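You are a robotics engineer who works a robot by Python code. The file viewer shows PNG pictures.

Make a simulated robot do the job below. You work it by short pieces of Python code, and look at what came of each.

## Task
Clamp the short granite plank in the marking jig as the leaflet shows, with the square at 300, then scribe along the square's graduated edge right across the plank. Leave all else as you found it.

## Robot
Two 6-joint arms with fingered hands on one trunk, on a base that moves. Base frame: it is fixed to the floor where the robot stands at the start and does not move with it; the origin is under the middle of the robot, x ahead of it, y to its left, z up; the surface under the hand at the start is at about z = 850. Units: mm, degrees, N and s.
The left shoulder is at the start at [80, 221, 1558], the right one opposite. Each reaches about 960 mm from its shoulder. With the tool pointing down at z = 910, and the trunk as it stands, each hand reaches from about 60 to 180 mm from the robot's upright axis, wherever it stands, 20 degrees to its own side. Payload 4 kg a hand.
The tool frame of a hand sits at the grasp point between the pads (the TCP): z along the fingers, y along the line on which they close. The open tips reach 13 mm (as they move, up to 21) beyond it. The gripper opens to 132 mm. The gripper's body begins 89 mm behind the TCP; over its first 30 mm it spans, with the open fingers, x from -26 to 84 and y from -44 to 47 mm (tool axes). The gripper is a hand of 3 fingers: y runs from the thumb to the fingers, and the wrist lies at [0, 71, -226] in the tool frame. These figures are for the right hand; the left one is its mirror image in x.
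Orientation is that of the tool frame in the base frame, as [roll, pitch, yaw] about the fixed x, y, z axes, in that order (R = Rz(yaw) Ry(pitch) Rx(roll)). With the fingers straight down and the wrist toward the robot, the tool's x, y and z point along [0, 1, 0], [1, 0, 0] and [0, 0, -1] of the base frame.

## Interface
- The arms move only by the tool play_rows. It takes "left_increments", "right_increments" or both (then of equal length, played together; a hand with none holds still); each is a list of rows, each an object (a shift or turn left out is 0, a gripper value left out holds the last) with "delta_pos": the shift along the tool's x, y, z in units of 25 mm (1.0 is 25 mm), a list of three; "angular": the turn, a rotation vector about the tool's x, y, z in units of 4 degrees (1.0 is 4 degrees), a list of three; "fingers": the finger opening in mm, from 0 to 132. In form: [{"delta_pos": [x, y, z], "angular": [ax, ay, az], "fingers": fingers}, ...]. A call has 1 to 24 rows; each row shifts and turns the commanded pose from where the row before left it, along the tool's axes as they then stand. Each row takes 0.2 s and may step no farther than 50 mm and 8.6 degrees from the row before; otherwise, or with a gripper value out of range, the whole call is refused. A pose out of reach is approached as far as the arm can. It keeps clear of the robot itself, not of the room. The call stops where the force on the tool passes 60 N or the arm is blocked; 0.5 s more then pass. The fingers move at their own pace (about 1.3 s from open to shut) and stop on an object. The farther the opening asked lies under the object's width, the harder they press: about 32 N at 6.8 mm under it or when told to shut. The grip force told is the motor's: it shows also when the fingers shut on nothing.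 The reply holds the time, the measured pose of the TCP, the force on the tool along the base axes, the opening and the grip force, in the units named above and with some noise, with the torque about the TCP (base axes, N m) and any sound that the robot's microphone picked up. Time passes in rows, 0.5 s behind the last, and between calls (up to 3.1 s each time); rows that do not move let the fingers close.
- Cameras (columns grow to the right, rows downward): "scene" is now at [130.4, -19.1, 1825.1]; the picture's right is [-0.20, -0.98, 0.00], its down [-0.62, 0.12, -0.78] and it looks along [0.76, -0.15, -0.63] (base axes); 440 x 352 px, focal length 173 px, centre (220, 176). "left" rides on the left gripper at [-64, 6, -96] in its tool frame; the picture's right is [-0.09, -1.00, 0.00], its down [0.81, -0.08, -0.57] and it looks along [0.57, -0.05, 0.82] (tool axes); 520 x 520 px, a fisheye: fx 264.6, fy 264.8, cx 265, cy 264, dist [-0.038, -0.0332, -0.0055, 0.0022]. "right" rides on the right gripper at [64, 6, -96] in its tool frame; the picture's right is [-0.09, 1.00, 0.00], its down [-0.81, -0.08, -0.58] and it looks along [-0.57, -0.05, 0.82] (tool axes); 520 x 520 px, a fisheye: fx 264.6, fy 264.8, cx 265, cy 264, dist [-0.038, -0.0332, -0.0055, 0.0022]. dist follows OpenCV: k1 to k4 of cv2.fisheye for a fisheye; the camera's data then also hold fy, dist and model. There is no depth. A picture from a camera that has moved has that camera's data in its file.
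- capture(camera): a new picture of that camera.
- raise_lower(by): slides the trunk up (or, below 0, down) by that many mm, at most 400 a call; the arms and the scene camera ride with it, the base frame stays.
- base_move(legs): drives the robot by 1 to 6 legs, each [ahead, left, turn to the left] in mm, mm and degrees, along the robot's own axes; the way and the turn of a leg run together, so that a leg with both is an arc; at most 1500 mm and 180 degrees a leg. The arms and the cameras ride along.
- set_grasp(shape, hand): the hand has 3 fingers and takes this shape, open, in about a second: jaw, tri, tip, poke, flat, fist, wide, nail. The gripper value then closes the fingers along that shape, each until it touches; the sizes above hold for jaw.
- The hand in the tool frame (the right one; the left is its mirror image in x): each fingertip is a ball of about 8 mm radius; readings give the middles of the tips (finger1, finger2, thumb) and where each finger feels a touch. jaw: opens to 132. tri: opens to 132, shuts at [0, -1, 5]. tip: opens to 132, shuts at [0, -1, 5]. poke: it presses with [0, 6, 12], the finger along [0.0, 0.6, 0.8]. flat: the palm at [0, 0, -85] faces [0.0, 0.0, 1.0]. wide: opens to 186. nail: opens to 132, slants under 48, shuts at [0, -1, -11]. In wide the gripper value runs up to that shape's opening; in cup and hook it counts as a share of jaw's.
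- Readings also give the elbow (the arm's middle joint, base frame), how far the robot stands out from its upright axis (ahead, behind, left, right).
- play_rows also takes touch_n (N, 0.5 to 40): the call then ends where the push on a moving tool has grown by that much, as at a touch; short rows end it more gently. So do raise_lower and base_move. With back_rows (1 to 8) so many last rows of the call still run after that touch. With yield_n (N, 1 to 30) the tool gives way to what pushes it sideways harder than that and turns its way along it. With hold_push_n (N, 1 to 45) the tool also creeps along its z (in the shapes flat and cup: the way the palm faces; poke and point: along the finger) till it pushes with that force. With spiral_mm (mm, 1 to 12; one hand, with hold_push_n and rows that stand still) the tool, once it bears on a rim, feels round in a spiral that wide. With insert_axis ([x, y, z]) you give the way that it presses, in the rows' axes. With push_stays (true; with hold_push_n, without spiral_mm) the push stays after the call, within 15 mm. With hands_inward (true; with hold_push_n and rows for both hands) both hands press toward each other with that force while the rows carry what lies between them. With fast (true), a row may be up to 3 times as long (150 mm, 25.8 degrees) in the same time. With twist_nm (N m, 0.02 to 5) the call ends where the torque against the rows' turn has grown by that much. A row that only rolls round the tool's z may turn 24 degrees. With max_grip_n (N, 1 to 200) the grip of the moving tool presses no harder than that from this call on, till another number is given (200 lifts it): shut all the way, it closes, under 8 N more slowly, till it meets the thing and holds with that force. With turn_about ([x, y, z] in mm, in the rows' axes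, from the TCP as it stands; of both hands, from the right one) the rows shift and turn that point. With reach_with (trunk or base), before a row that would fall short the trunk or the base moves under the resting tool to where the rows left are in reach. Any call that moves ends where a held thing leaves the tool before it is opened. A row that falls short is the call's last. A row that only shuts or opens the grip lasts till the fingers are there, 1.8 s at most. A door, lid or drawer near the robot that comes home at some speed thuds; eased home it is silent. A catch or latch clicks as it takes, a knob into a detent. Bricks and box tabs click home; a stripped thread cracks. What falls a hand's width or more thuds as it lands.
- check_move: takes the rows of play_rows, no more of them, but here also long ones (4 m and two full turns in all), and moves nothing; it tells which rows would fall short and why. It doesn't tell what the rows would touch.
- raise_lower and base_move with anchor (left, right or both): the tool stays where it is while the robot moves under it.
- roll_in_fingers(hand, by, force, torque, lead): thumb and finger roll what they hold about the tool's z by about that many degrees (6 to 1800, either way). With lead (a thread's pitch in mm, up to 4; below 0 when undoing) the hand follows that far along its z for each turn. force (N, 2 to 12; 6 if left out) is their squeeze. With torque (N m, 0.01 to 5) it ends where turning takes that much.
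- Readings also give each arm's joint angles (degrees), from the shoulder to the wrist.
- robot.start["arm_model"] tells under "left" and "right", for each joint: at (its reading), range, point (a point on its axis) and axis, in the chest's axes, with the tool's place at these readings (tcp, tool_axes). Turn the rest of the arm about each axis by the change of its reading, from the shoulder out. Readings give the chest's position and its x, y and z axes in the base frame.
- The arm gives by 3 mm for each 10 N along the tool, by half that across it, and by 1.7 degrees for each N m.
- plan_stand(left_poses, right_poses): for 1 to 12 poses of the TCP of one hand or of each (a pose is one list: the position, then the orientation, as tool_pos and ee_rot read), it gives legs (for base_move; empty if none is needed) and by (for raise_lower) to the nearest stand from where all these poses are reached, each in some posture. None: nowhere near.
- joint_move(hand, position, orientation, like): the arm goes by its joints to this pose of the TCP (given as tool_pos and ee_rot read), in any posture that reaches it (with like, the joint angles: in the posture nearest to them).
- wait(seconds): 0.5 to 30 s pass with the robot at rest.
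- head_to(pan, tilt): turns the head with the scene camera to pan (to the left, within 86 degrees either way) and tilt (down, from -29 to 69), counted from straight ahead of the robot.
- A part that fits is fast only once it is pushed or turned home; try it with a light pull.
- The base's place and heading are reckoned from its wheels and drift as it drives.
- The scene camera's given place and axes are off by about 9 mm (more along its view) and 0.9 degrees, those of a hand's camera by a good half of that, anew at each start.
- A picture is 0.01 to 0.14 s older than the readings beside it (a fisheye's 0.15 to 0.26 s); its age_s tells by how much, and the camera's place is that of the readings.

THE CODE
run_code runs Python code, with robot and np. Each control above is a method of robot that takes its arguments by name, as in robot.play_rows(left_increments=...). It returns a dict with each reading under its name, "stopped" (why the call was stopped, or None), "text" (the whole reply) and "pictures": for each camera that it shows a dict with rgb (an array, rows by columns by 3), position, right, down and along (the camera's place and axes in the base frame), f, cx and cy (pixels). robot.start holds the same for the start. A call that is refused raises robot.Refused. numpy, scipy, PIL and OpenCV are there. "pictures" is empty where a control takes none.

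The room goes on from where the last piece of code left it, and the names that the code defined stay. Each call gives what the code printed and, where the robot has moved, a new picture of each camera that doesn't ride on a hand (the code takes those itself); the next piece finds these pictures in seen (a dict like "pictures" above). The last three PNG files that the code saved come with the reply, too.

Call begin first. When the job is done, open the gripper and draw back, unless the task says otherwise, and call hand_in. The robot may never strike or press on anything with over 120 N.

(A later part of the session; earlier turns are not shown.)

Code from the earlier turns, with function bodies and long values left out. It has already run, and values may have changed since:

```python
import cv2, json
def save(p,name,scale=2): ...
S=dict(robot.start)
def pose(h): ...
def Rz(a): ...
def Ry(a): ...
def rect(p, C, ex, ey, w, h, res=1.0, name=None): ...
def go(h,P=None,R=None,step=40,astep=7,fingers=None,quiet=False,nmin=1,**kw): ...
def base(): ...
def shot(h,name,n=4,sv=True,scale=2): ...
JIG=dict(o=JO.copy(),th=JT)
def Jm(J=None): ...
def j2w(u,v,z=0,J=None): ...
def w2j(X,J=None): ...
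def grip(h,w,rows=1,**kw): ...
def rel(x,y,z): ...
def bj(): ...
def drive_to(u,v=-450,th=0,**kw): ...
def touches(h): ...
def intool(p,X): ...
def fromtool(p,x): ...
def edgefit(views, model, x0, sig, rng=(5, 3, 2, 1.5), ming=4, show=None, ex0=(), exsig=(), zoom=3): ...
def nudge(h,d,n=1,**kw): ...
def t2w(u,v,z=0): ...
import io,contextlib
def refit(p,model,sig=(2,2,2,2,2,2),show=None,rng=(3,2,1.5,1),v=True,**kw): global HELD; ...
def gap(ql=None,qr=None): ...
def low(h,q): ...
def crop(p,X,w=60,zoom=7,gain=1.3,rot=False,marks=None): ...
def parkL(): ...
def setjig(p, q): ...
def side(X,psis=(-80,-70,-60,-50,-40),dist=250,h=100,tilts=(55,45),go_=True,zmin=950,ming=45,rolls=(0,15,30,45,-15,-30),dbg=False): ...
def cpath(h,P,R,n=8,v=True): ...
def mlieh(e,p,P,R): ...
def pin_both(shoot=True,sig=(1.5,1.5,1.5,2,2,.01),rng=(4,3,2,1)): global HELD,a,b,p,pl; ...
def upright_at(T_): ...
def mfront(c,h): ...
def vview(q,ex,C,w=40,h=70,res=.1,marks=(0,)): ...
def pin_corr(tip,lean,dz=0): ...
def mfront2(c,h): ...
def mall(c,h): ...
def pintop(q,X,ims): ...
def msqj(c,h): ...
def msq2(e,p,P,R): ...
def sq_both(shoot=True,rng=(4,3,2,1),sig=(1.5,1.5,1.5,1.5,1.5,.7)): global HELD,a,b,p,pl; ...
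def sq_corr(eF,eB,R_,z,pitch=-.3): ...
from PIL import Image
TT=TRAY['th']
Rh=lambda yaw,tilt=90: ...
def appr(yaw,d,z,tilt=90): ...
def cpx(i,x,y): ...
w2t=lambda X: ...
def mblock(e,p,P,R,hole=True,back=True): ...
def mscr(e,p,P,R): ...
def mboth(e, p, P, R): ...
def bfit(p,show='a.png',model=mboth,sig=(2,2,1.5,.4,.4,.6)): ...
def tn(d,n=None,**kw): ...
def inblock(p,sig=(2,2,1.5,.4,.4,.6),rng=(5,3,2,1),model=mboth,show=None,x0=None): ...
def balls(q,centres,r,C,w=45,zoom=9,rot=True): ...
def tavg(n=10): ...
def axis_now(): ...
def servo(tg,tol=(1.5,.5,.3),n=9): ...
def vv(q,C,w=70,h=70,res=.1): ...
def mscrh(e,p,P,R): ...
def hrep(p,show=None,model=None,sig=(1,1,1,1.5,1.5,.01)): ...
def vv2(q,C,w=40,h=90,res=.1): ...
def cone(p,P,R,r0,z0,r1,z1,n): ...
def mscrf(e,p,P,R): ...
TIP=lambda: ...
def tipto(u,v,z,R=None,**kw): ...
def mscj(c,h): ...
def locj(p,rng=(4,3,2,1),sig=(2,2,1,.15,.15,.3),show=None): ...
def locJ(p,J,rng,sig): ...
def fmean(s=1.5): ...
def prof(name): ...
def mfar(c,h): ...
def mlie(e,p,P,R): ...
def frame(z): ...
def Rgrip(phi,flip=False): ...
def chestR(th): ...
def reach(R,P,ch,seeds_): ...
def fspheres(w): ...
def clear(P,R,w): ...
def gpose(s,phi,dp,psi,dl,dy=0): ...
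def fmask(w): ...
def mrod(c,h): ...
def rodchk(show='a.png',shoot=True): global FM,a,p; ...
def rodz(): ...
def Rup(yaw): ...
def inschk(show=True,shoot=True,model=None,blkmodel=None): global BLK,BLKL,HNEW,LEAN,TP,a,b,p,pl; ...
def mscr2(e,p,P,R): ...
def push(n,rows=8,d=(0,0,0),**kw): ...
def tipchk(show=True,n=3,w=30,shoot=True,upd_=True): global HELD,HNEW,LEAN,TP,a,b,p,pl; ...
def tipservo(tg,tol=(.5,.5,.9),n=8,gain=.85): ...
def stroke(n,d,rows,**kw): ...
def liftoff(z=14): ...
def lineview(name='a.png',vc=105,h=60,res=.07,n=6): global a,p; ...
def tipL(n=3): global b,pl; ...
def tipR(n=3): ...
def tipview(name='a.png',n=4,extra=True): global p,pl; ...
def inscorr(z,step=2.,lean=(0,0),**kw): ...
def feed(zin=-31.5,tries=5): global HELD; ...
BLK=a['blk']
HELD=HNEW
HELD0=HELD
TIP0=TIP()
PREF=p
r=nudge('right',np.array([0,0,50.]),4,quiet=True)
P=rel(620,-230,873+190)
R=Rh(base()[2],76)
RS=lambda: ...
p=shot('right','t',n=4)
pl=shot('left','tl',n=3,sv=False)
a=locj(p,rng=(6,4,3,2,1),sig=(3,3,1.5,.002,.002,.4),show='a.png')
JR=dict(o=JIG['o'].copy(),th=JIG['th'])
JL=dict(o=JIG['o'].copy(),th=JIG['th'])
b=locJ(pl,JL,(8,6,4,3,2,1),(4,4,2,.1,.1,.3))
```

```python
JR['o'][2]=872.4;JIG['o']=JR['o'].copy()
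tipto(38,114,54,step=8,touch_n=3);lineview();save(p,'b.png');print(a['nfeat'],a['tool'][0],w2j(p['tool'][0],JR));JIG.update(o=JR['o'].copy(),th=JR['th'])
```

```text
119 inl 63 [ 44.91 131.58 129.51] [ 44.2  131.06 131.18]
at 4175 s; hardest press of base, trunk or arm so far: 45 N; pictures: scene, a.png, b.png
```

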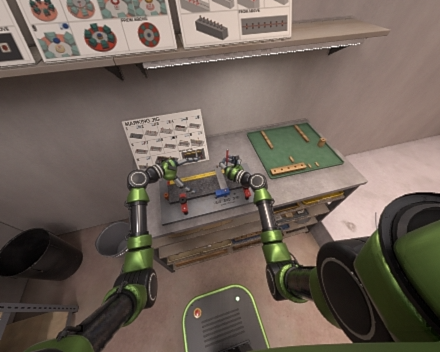

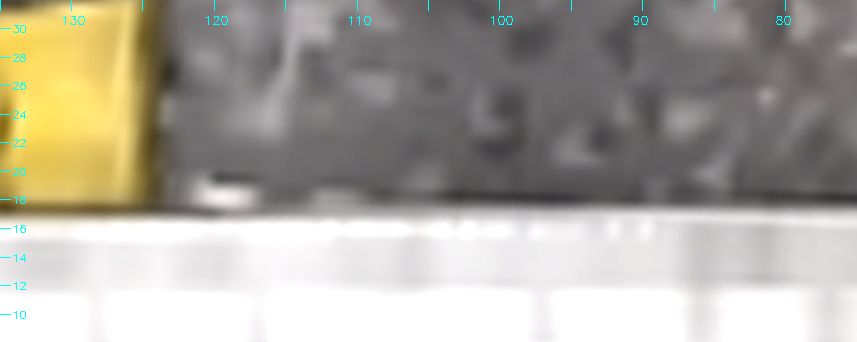

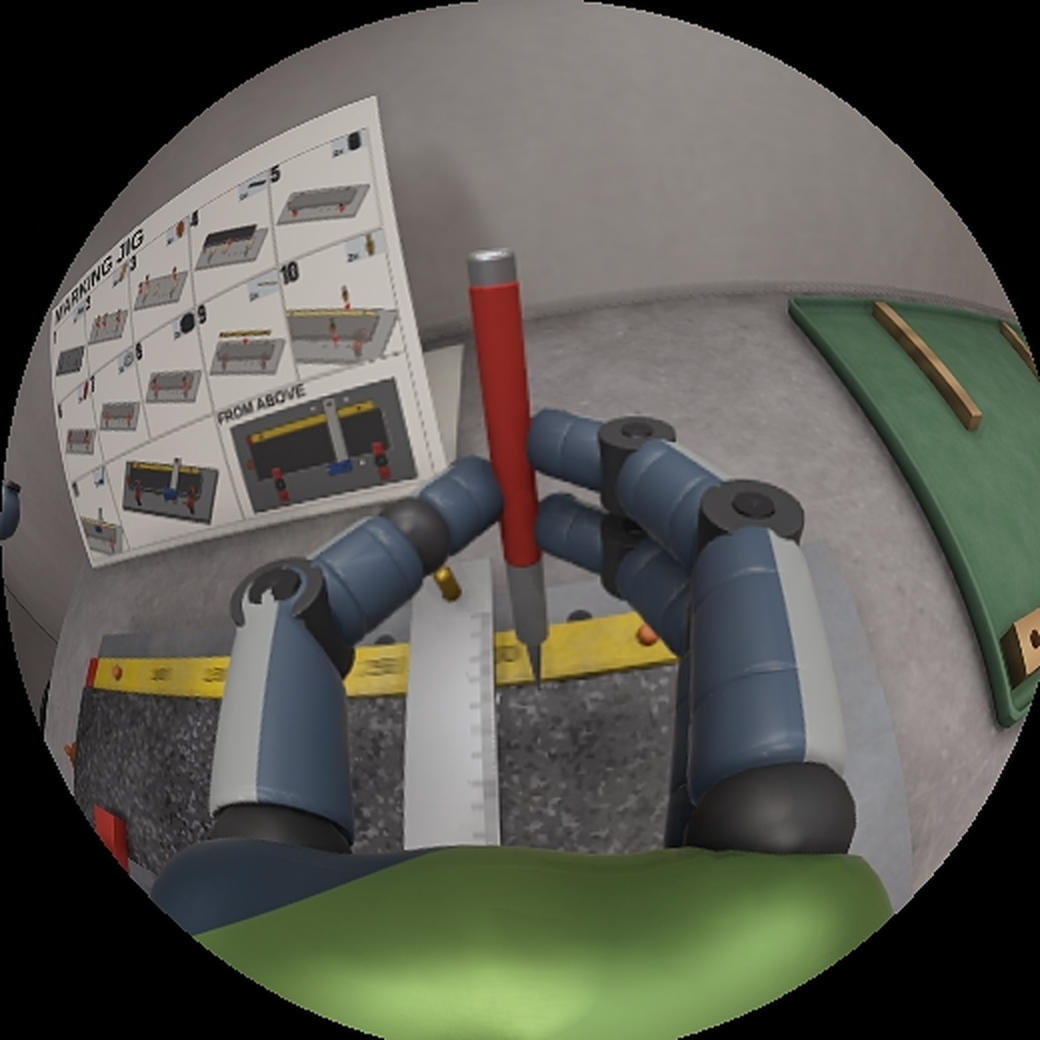

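```python
JR['o']=p['tool'][0]-Jm(JR)@a['tool'][0];JR['o'][2]=873.2;JIG.update(o=JR['o'].copy(),th=JR['th']);print(JR)
RS=lambda:Rh(JIG['th'],74)@Rz(4)
HELD=HELD0;tipto(20,121.8,44,step=4,astep=1,touch_n=2)
def vv3(name='a.png'):
    t=tipview(name);return t
vv3();tipchk(shoot=False,show=False,upd_=False);JIG.update(o=JR['o'].copy(),th=JR['th']);HELD=HELD0
```

```text
{'o': array([513.64, 150.7 , 873.2 ]), 'th': np.float64(-8.69549062149244)}
rigid tip [ 20.  120.6  42.4]
117 inl 63 / 121 inl 105 / 172 inl 149 | tip [ 19.8 120.3  43.2] rigid [ 19.8 120.8  43.8] lean [ 5.2 16.3] | grip [0.  4.2] top x 54.2 deg [0.5 0.4] F [-1.2 -0.3 -0.3] dJ [ 0.2 -0.3 -1.3] w 5.2
at 4180 s; hardest press of base, trunk or arm so far: 45 N; pictures: scene, a.png
```

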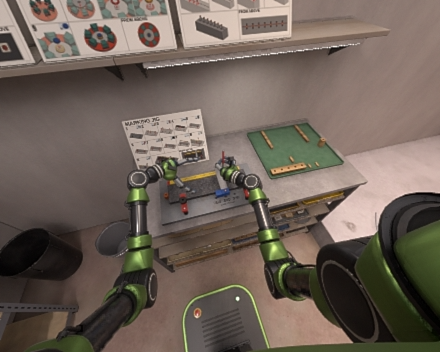

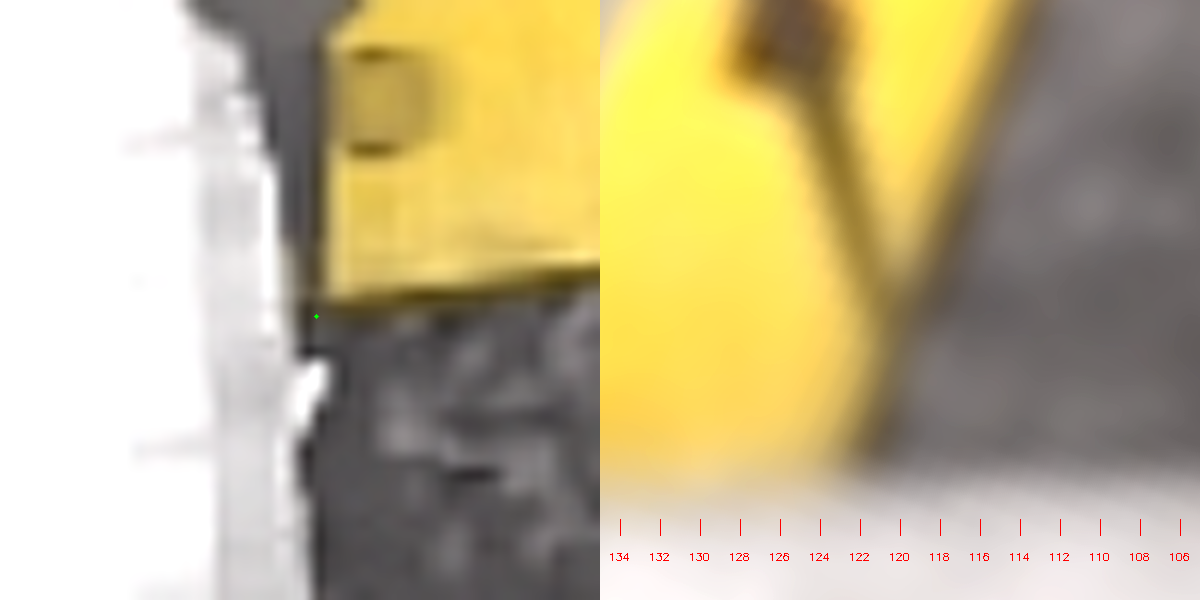

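```python
def fing(q=None):
    q=q or p;return cv2.resize(q['rgb'][200:290,220:310],None,fx=4,fy=4,interpolation=cv2.INTER_CUBIC)
r=nudge('right',Jm()@np.array([0,1.0,-3.]),4,quiet=True,touch_n=2);t=tipview();print(t)
r=nudge('right',Jm()@np.array([19.6-t[0],121.6-t[1],35.3-t[2]]),12,quiet=True,touch_n=1.3);t=tipview();tavg(3)
Image.fromarray(np.hstack([fing(PREF),fing()])).save('b.png')
```

```text
rigid tip [ 20.  124.   40.8]
[ 20.05 124.    40.84]
rigid tip [ 20.1 121.6  36. ]
touch [[12.1, 5.1, 4.5], [-10.8, 5.2, 3.7], [-0.1, -4.9, 3.9]] 3 
tips  [[11.5, 10.3, 5.1], [-12.0, 10.7, 5.3], [-0.7, -9.2, 4.2]] 
F [-0.17 -0.2  -0.27 -0.01 -0.02 -0.  ] w 5.2
at 4194 s; hardest press of base, trunk or arm so far: 45 N; pictures: scene, a.png, b.png
```

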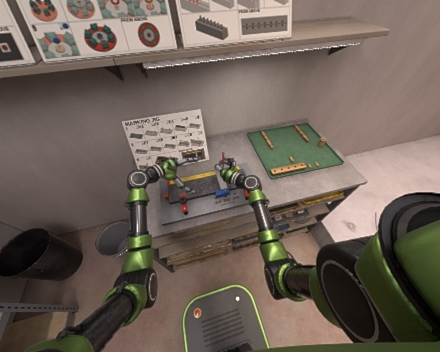

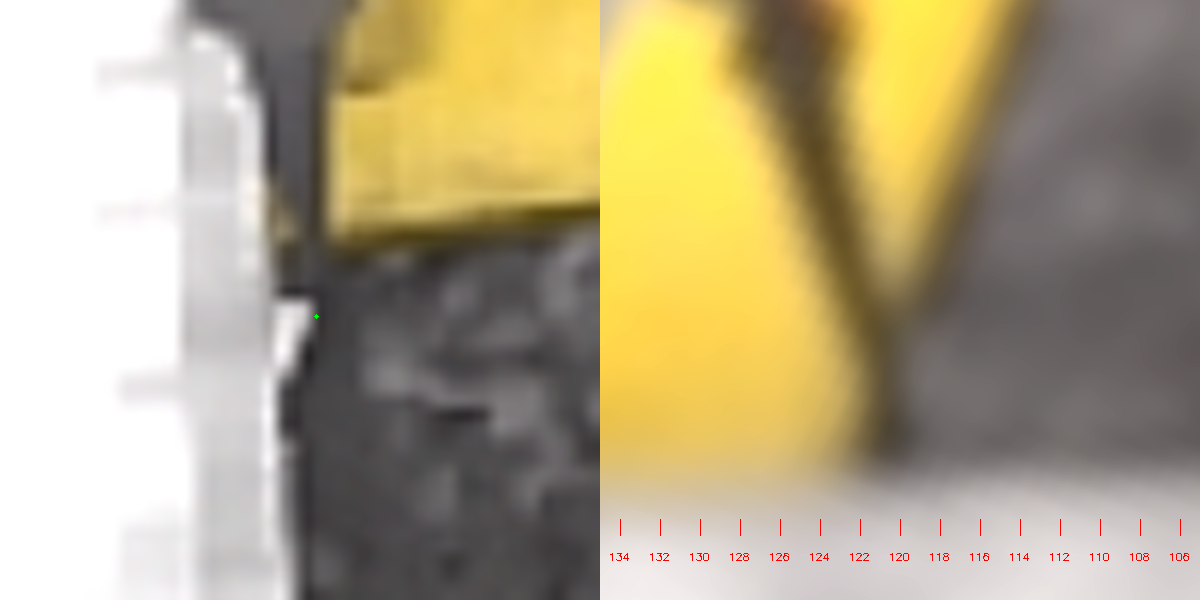

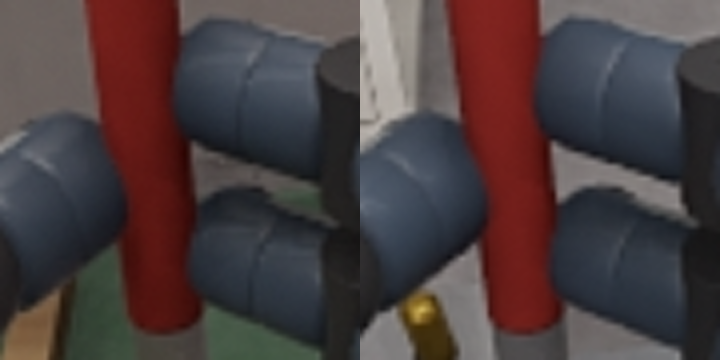

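```python
r=stroke(1.2,[-5.5,2.5,0],14);t=tipview();tavg(3)
Image.fromarray(np.hstack([fing(PREF),fing()])).save('b.png')
```

```text
stroke 1.2 [-5.5, 2.5, 0] None F [ 0.1  0.  -0.6] T [-0.04 -0.08 -0.01] []
rigid tip [ 16.  123.3  33.8]
touch [[10.7, 5.0, 3.7], [-12.0, 5.7, 4.0], [-0.1, -3.8, 3.6]] 3 
tips  [[12.1, 8.7, 3.7], [-11.9, 8.9, 3.7], [0.4, -8.1, 3.9]] 
F [ 0.37 -0.63  0.3  -0.05  0.02  0.01] w 4.6
at 4202 s; hardest press of base, trunk or arm so far: 45 N; pictures: scene, a.png, b.png
```

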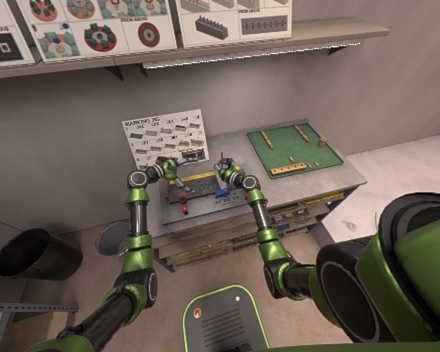

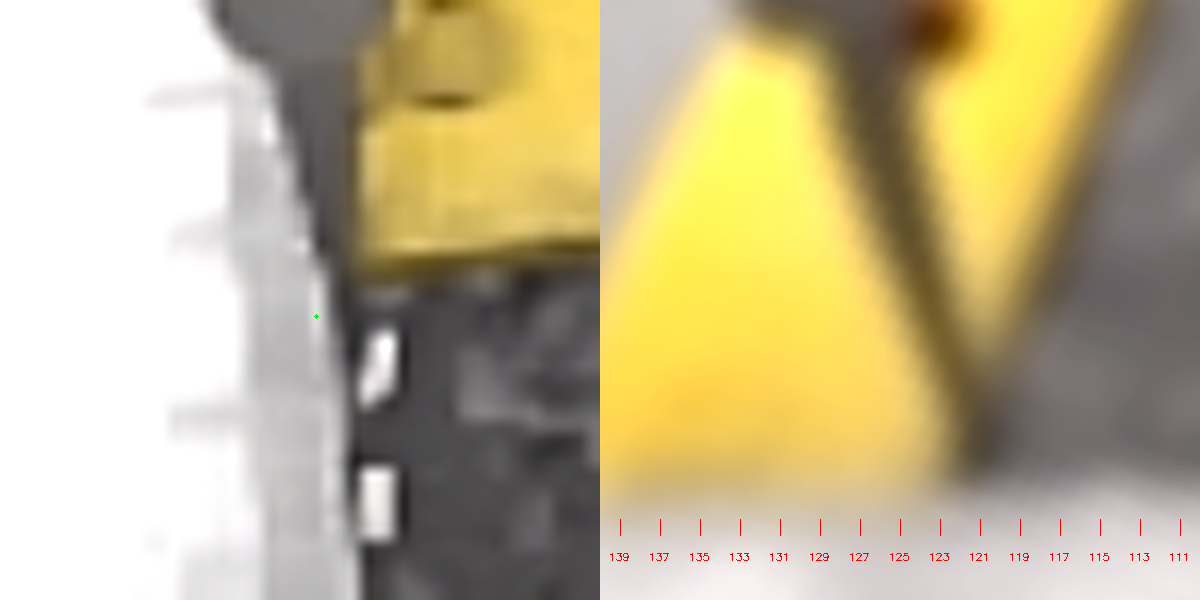

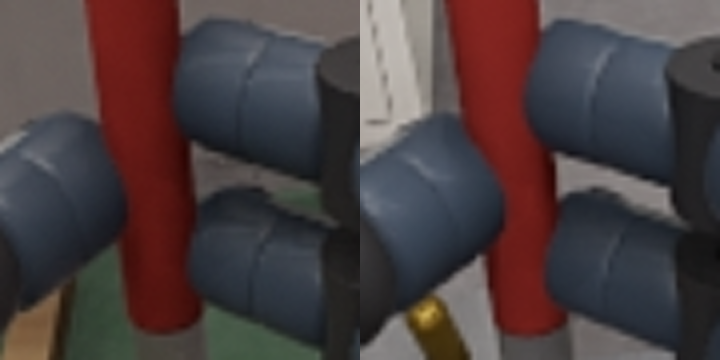

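```python
def gchk():
    global p,HELD
    p=shot('right','t',n=2,sv=False);refit(p,mscrf,sig=(1,.7,1,3,3,.01),rng=(5,4,3,2,1),v=False);ax=HELD[1][:,2];g=HELD[0]-ax*HELD[0][0]/ax[0]
    print('  grip',g[1:].round(1),'top x',HELD[0][0].round(1),'deg',np.degrees(ax[1:]).round(1),'tip',w2j(fromtool(p,TIP()),JR).round(1),'rigid',w2j(fromtool(p,TIP0),JR).round(1),'tips',p['tips'][:,1:].round(1).tolist(),'F',(Jm().T@np.array(S['right_force'])).round(1));return np.degrees(ax[2])
HELD=HELD0
r=stroke(6,[0,0,0],6);r=stroke(6,[0,-34,0],22);gchk();t=tipview(n=2)
Image.fromarray(np.hstack([fing(PREF),fing()])).save('b.png');touches('right')
```

```text
stroke 6 [0, 0, 0] None F [0.6 2.4 6.1] T [ 0.   -0.09  0.  ] []
stroke 6 [0, -34, 0] None F [0.  0.4 4. ] T [ 0.13 -0.07 -0.03] []
  grip [ 0.1 -5.3] top x 57.4 deg [-0.3 -1.2] tip [14.5 84.1 41.2] rigid [13.2 90.8 36.7] tips [[8.7, 3.7], [7.3, 3.8], [-8.1, 3.9]] F [0.4 0.1 4.3]
rigid tip [13.2 90.8 36.7]
right_touch [[11.0, 4.7, 2.6], [-14.2, 4.8, 9.5], [0.0, -3.9, 4.5]]
at 4212 s; hardest press of base, trunk or arm so far: 45 N; pictures: scene, a.png, b.png
```

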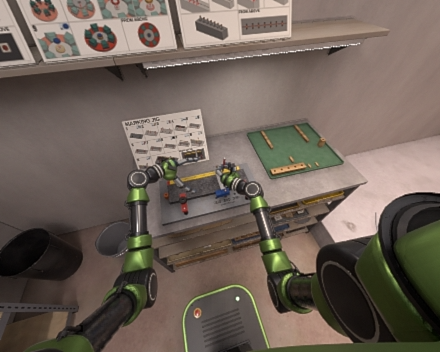

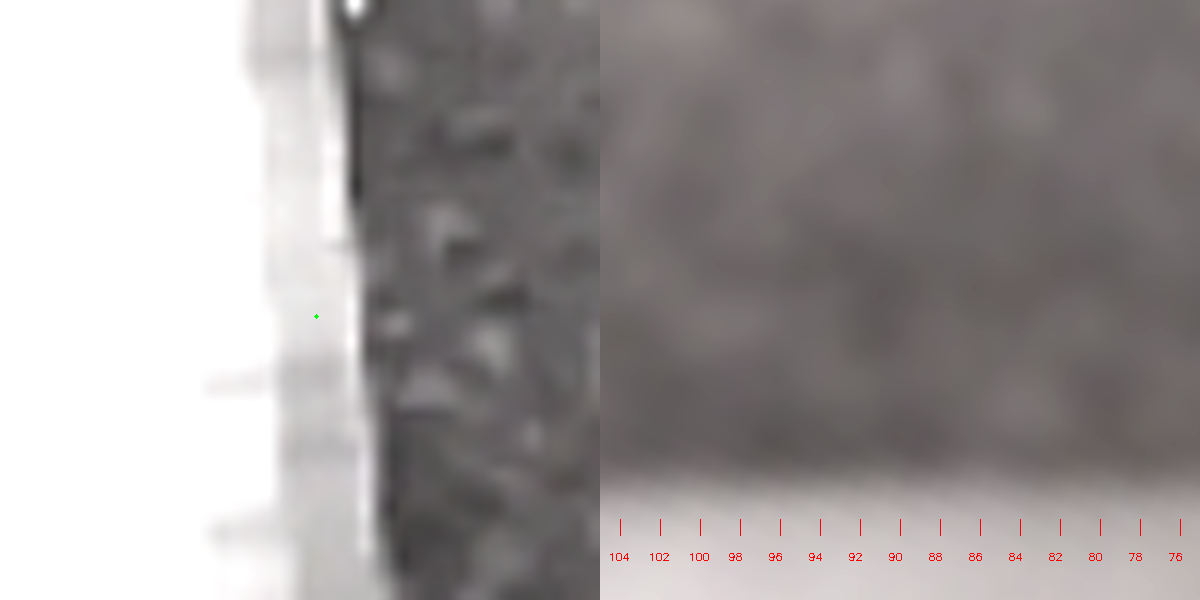

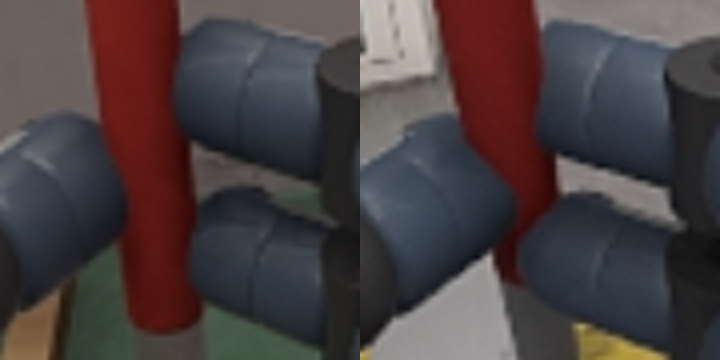

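```python
save(p,'a.png');Image.fromarray(crop(pl,j2w(18,110,70,JL),70,zoom=7,rot=True)).save('b.png')
```

```text
at 4212 s; hardest press of base, trunk or arm so far: 45 N; pictures: a.png, b.png
```

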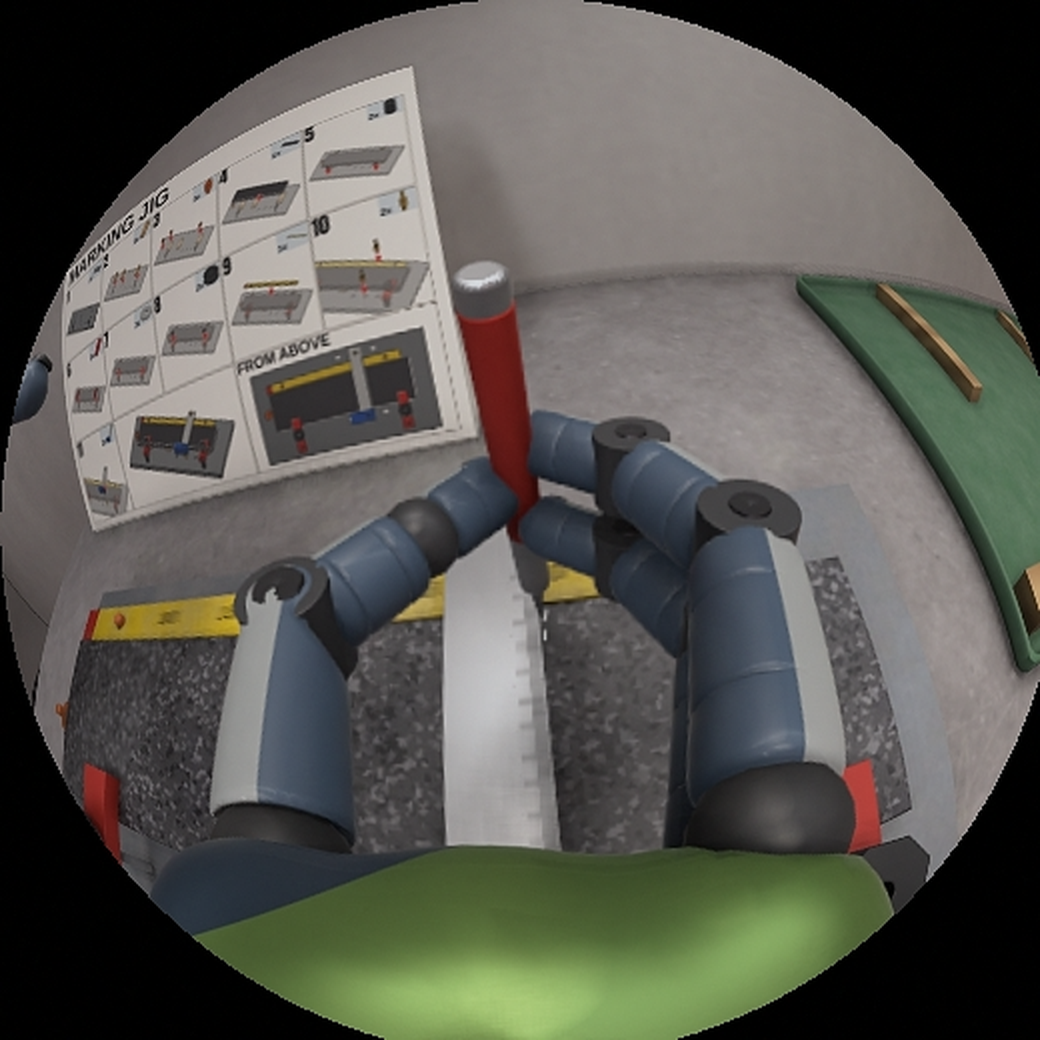

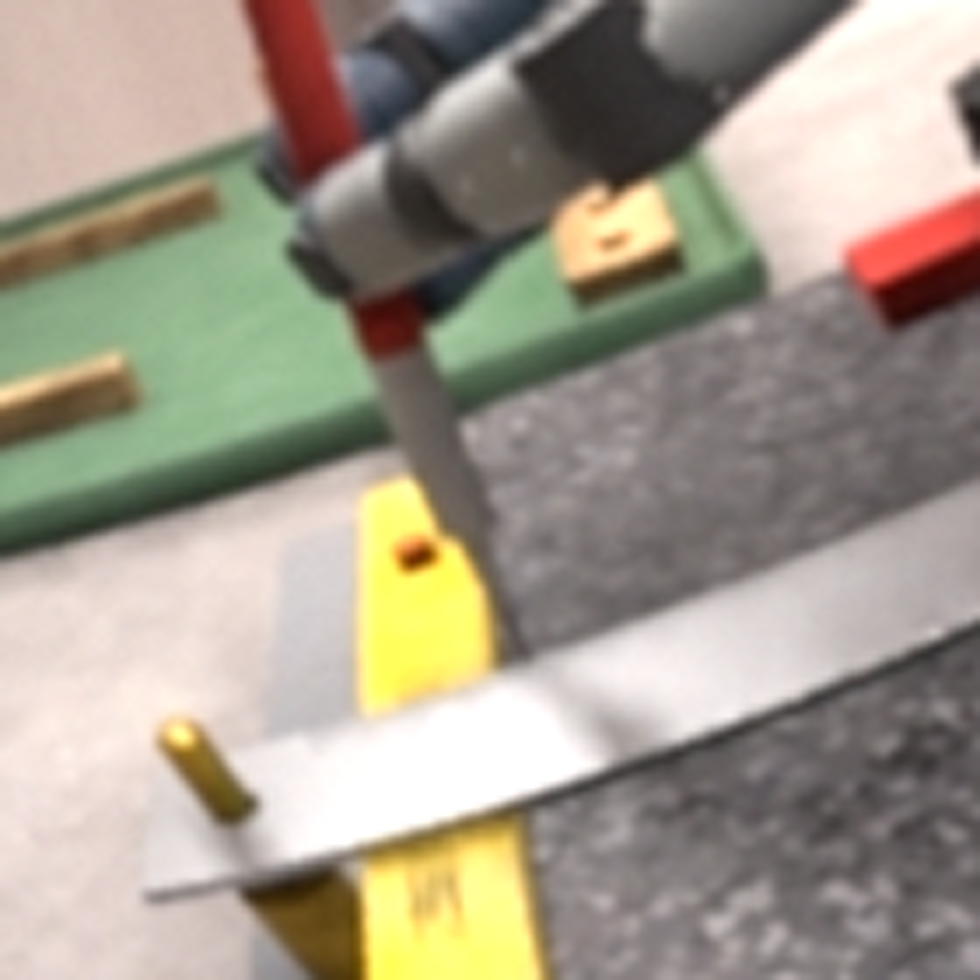

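```python
J0=dict(o=JIG['o'].copy(),th=JIG['th']);b=locJ(pl,JL,(3,2,1),(1,1,1,.05,.05,.05));JIG.update(J0)
vc=118;i2=np.ascontiguousarray(np.clip(rect(b,np.array([17.5,vc,58.]),np.array([0,-1.,0]),[0,0,1],40,50,.07)*1.2,0,255).astype(np.uint8))
for v in range(vc-18,vc+19,2): c=int((20-(v-vc))/.07);y=int((83-36.6)/.07);cv2.line(i2,(c,y-8),(c,y+8),(255,0,0),1);cv2.putText(i2,str(v),(c-12,y+24),0,.35,(255,0,0),1)
i1=cv2.resize(np.clip(p['rgb'][280:330,252:292]*1.6,0,255).astype(np.uint8),(571,i2.shape[0]),interpolation=cv2.INTER_CUBIC)
Image.fromarray(np.hstack([i1,i2])).save('a.png')
```

```text
at 4212 s; hardest press of base, trunk or arm so far: 45 N; pictures: a.png
```

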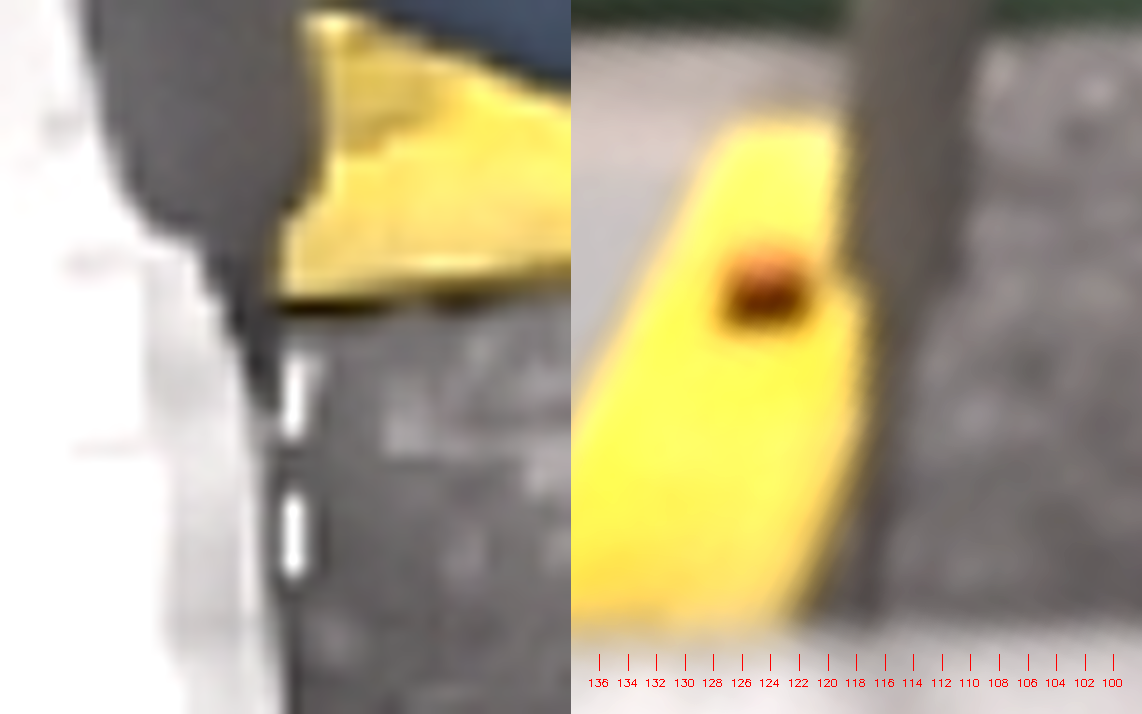

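```python
def rodfit(deg0=None):
    global HELD,p
    p=shot('right','t',n=2,sv=False);best=None
    for dg in ([deg0] if deg0 is not None else (-24,-18,-12,-6,0,6,12)):
        Rr_=Ry(-dg)@HELD0[1];g=np.array([0,0.2,3.3]);H=(g+Rr_[:,2]*55,Rr_)
        with contextlib.redirect_stdout(io.StringIO()) as o: P,R,e=edgefit([p],mscrf,(fromtool(p,H[0]),p['tool'][1]@H[1]),(1,.7,1.,2,2,.01),rng=(4,3,2,1),ming=3)
        n=int(o.getvalue().split('inl ')[1].split()[0])
        if best is None or n>best[0]: best=(n,(intool(p,P),p['tool'][1].T@R))
    HELD=best[1];ax=HELD[1][:,2];g=HELD[0]-ax*HELD[0][0]/ax[0]
    print('  inl',best[0],'grip',g[1:].round(1),'top x',HELD[0][0].round(1),'deg',np.degrees(np.arcsin(ax[1:])).round(1),'tip',w2j(fromtool(p,TIP()),JR).round(1),'touch',S['right_touch'],'F',(Jm().T@np.array(S['right_force'])).round(1),'T',(Jm().T@np.array(S['right_torque'])).round(2))
    return np.degrees(np.arcsin(ax[2]))
rodfit()
r=stroke(3.5,[1,13,0],14);rodfit();Image.fromarray(np.hstack([fing(PREF),fing()])).save('b.png')
```

```text
inl 81 grip [0.6 3.9] top x 53.7 deg [ -0.6 -20.8] tip [ 16.1 118.7  36.3] touch [[11.0, 5.0, 3.4], [-14.4, 5.2, 9.7], [0.0, -4.0, 4.3]] F [0.8 0.2 4. ] T [ 0.06 -0.06 -0.01]
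stroke 3.5 [1, 13, 0] None F [-0.2 -0.9  4.8] T [-0.12 -0.09 -0.02] []
  inl 90 grip [0.5 4.1] top x 55.3 deg [ -0.5 -14.9] tip [ 17.5 122.1  35.2] touch [[10.3, 5.3, 2.8], [-13.0, 4.9, 8.5], [0.7, -3.7, 4.1]] F [ 0.2 -1.6  3.2] T [-0.09 -0.02  0.05]
at 4217 s; hardest press of base, trunk or arm so far: 45 N; pictures: scene, b.png
```

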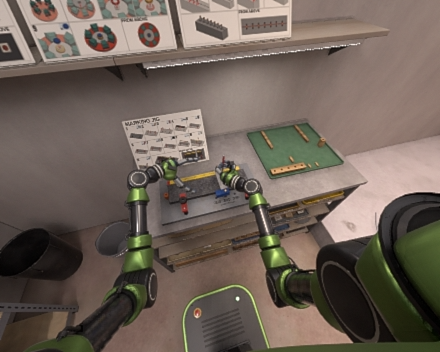

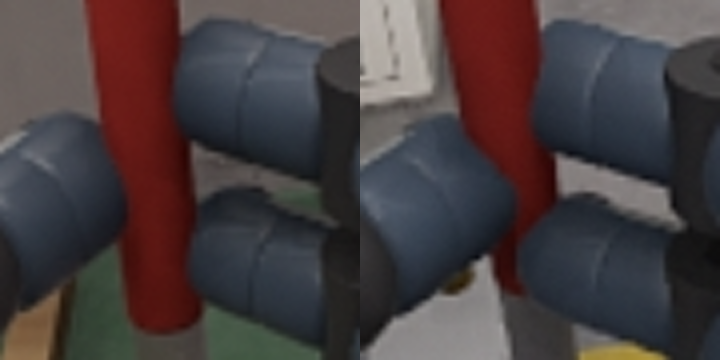

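```python
r=stroke(2,[1,-4,0],8);rodfit(-17)
r=nudge('right',Jm()@np.array([1.5,0,4.]),8,quiet=True);rodfit(-17)
r=nudge('right',Jm()@np.array([4,0,10.]),8,quiet=True);rodfit(-17);tavg(6);rodfit(-17)
r=nudge('right',Jm()@np.array([16,0,4.]),8,quiet=True);lineview(n=4);JIG.update(o=JR['o'].copy(),th=JR['th']);save(p,'b.png')
```

```text
stroke 2 [1, -4, 0] None F [ 0.2 -0.3 -0.2] T [-0.01 -0.    0.01] []
  inl 86 grip [0.3 4.6] top x 53.9 deg [ -0.4 -19. ] tip [ 17.  125.8  33.5] touch [[10.7, 5.2, 2.5], [-12.9, 5.1, 9.3], [-0.3, -3.4, 4.0]] F [ 0.  -0.1 -0.5] T [ 0.03 -0.03  0.  ]
  inl 84 grip [0.2 4.6] top x 53.8 deg [ -0.3 -19.4] tip [ 18.9 125.8  36.8] touch [[10.8, 4.9, 3.4], [-13.0, 5.7, 8.6], [0.3, -4.0, 3.8]] F [-0.2  0.4 -1.2] T [-0.    0.02  0.02]
  inl 86 grip [0.2 4.7] top x 53.7 deg [ -0.7 -19.4] tip [ 22.3 127.3  46. ] touch [[11.5, 5.6, 2.8], [-12.9, 5.4, 9.4], [-0.4, -3.7, 4.2]] F [ 0.7  0.8 -0.9] T [-0.01  0.01  0.  ]
touch [[11.0, 5.1, 2.9], [-12.9, 5.1, 9.3], [-0.0, -4.1, 4.1]] 6 
tips  [[12.7, 8.7, 4.6], [-11.6, 7.5, 4.0], [0.4, -8.1, 3.9]] 
F [-0.22  0.   -0.58 -0.01 -0.02  0.03] w 4.4
  inl 85 grip [0.2 4.6] top x 53.7 deg [ -0.7 -19.3] tip [ 22.3 127.2  45.9] touch [[11.0, 4.3, 2.9], [-12.9, 4.8, 8.9], [-0.2, -3.7, 3.8]] F [ 0.9  0.4 -0.4] T [-0.01 -0.    0.02]
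at 4234 s; hardest press of base, trunk or arm so far: 45 N; pictures: scene, a.png, b.png
```

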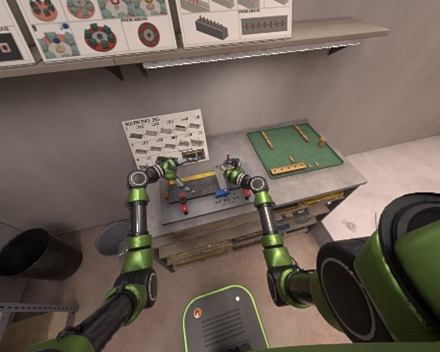

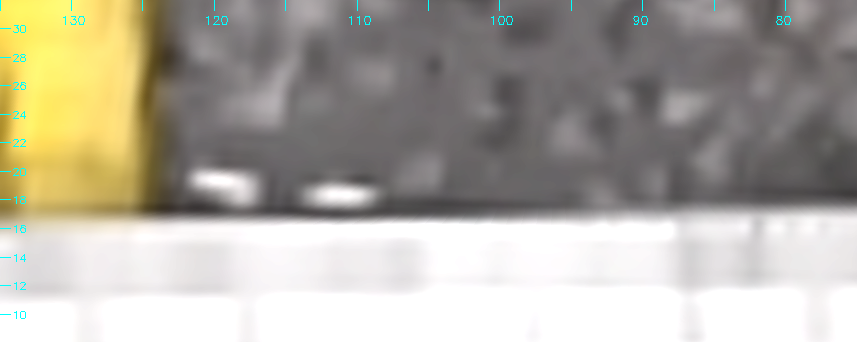

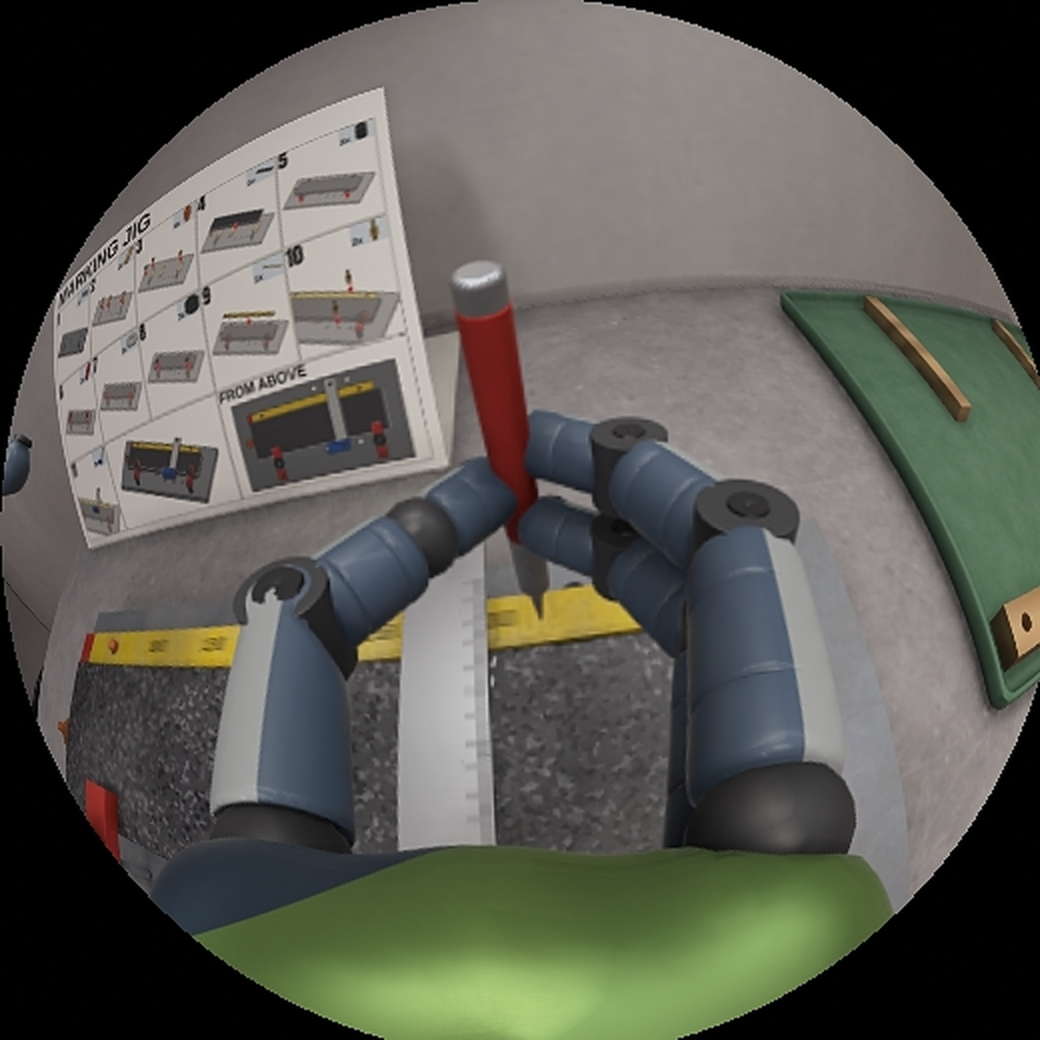

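```python
r=nudge('right',Jm()@np.array([0,0,8.]),6,quiet=True)
print(low('left',np.array(S['left_joint angles'])),low('right',np.array(S['right_joint angles'])))
drive_to(382,-571,th=1.2);rodfit(-19)
P,R=pose('right');go('right',P+Rz(TT)@np.array([-90,0,8.]),R,step=8,quiet=True)
drive_to(382,-442);rodfit(-19);print(bj(),w2t(fromtool(p,TIP())),gap())
R=Rup(TT);P=BLK[0]+[0,0,28]-R@TIP();assert cpath('right',P,R,n=3,v=False)
go('right',P,R,step=6,astep=2,quiet=True,touch_n=3)
LS=side(t2w(706,217,50),psis=(-95,-85,-75,-65),h=135,dist=235,zmin=968,ming=42,go_=True)
rodfit(-19);pl=shot('left','tl',n=3,sv=False)
a=inblock(p,model=mblock,sig=(8,8,1.5,.002,.002,.6),rng=(16,12,8,6,4,3,2,1),show='a.png');print(a['nfeat'])
b=inblock(pl,model=mblock,sig=(3,3,3,.1,.1,.5),rng=(8,6,4,3,2,1),show='b.png',x0=a['blk']);print(b['nfeat']);save(p,'t.png')
```

```text
980.8418381737845 964.3767658913684
base [-109.4 -115.9   -8.4] stop None
  inl 85 grip [0.1 5. ] top x 52.6 deg [ -0.8 -20.9] tip [561.9 119.4  57.8] touch [[10.8, 5.0, 3.3], [-14.2, 5.4, 10.1], [0.0, -3.7, 4.9]] F [ 0.2  0.3 -0.5] T [-0.01 -0.02  0.  ]
base [  11.8 -158.8   -8.4] stop None
  inl 85 grip [0.1 5.1] top x 52.5 deg [ -0.6 -20.9] tip [585.  158.2  66.2] touch [[10.6, 4.6, 3.2], [-13.8, 4.8, 9.7], [0.5, -3.5, 3.8]] F [-0.2  0.5 -0.2] T [-0.01  0.02  0.02]
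(array([ 381.82, -449.28]), np.float64(0.2954906214924389)) [597.59 155.25  65.91] 105.06933128896969
  side -95 55 45 [-23.  23.   0.  84.  63. -42. 157.] gap 57 low 977 leaf 418
  inl 80 grip [0.2 4.7] top x 53.5 deg [  0.2 -20.9] tip [699.8 220.3  68.5] touch [[11.1, 5.5, 2.8], [-14.8, 4.8, 10.4], [0.0, -3.6, 4.0]] F [-0.6 -0.1 -0.9] T [ 0.01 -0.01  0.04]
fit n 71 inl 68 x [ 4.98 -1.81  0.97 -0.   -0.    0.25]
fit n 71 inl 64 x [-5.05  1.32  2.32 -0.01 -0.04  0.71]
at 4257 s; hardest press of base, trunk or arm so far: 45 N; pictures: scene, a.png, b.png, t.png
```

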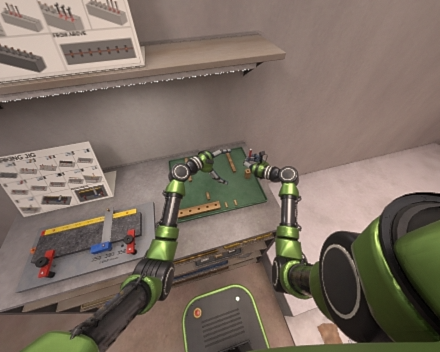

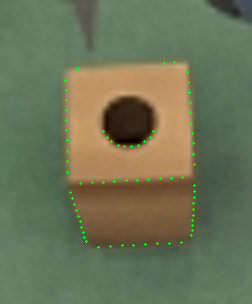

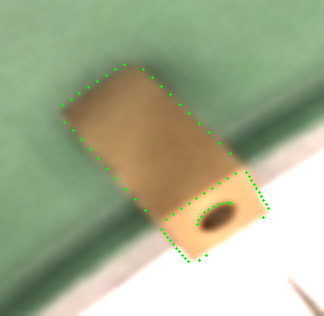

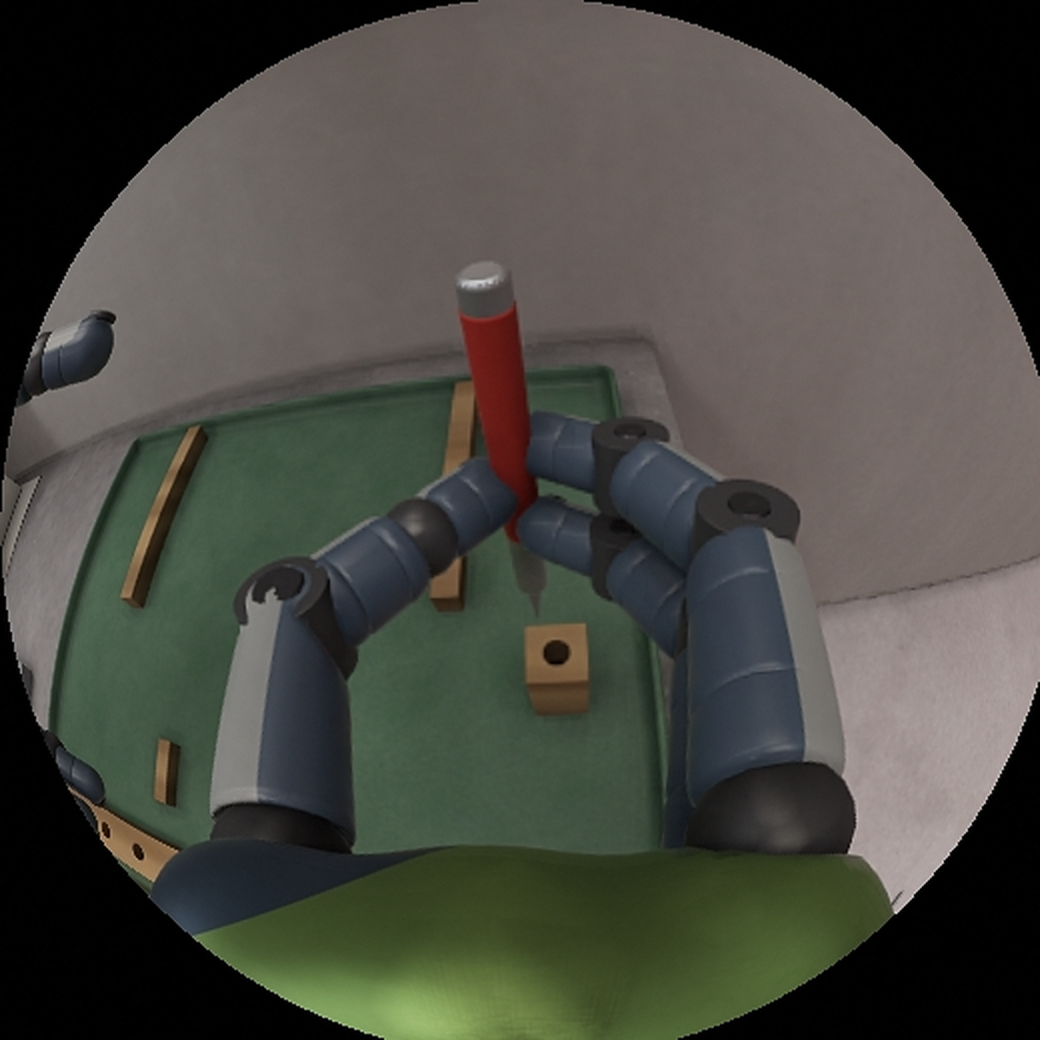

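```python
BLK=a['blk'];BLKL=b['blk']
inschk(shoot=False,show=False);HELD=HNEW
inscorr(7);inschk(show=False);HELD=HNEW
assert np.abs(TP[:2]).max()<3.5
inscorr(-22,step=2.5);inschk(model=mscr2);HELD=HNEW
```

```text
71 inl 68 x / 71 inl 63 x / 158 inl 138 | tip [-5.6  3.4 29.6] lean [0.3 0.2] | grip y,z [0.  6.1] top x 53.2 deg [  0.2 -20.3] F [-0.6 -0.2 -0.9]
71 inl 69 x / 71 inl 67 x / 156 inl 139 | tip [-1.9  0.1  6.4] lean [ 0.2 -0. ] | grip y,z [-0.   6.1] top x 53.1 deg [  0.2 -20.5] F [-0.6 -0.4 -0.1]
68 inl 64 x / 71 inl 59 x / 130 inl 116 | tip [ -0.2   0.1 -22.2] lean [ 0.2 -0. ] | grip y,z [-0.1  5.7] top x 53.1 deg [  0.2 -20.5] F [-0.6 -0.7 -1. ]
at 4269 s; hardest press of base, trunk or arm so far: 45 N; pictures: scene, a.png
```

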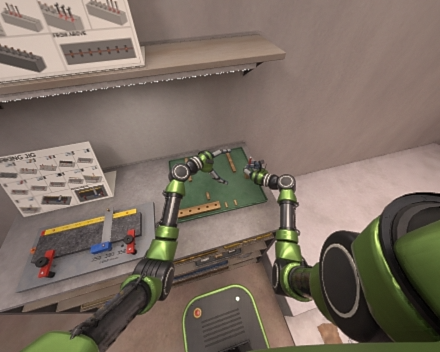

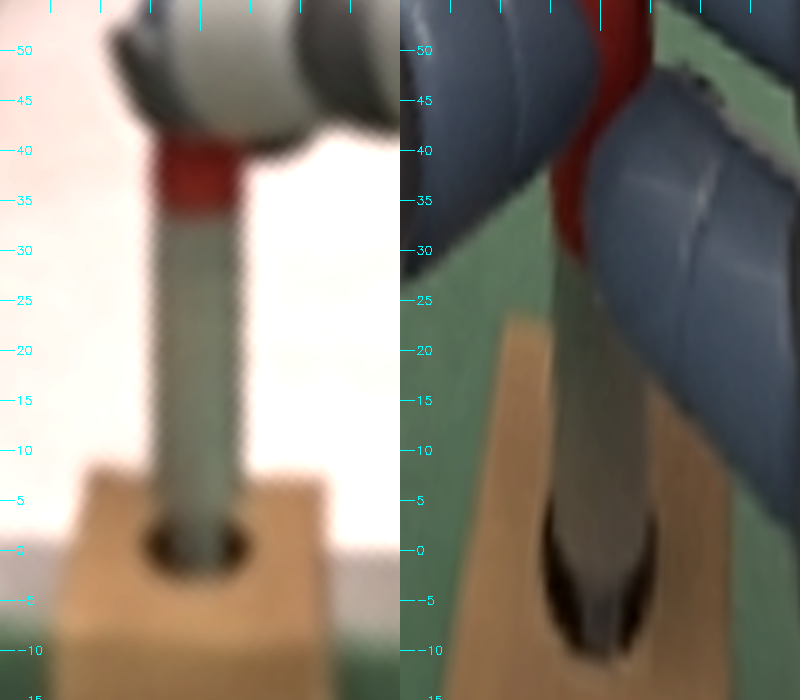

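```python
ok=feed();print(ok)
if ok:
    r=nudge('right',np.array([0,0,-46-TP[2]]),8,quiet=True,touch_n=2);tavg(3)
    grip('right',30,2,quiet=True);tn([0,0,-20],4);p=shot('right','t',n=2)
```

```text
65 inl 59 x / 71 inl 62 x / 118 inl 96 | tip [ -0.3   1.4 -36.5] lean [ 0.2 -1.6] | grip y,z [-0.2  5.7] top x 52.6 deg [  0.2 -22. ] F [ 0.4 -0.7 -0.5]
True
touch [[11.0, 5.3, 3.3], [-11.9, 4.3, 10.0], [0.0, -3.9, 3.8]] 3 
tips  [[12.7, 8.7, 4.6], [-11.6, 7.5, 4.0], [0.4, -8.1, 3.9]] 
F [-1.87  0.07  0.1   0.    0.09 -0.  ] w 4.0
at 4281 s; hardest press of base, trunk or arm so far: 45 N; pictures: scene, t.png
```

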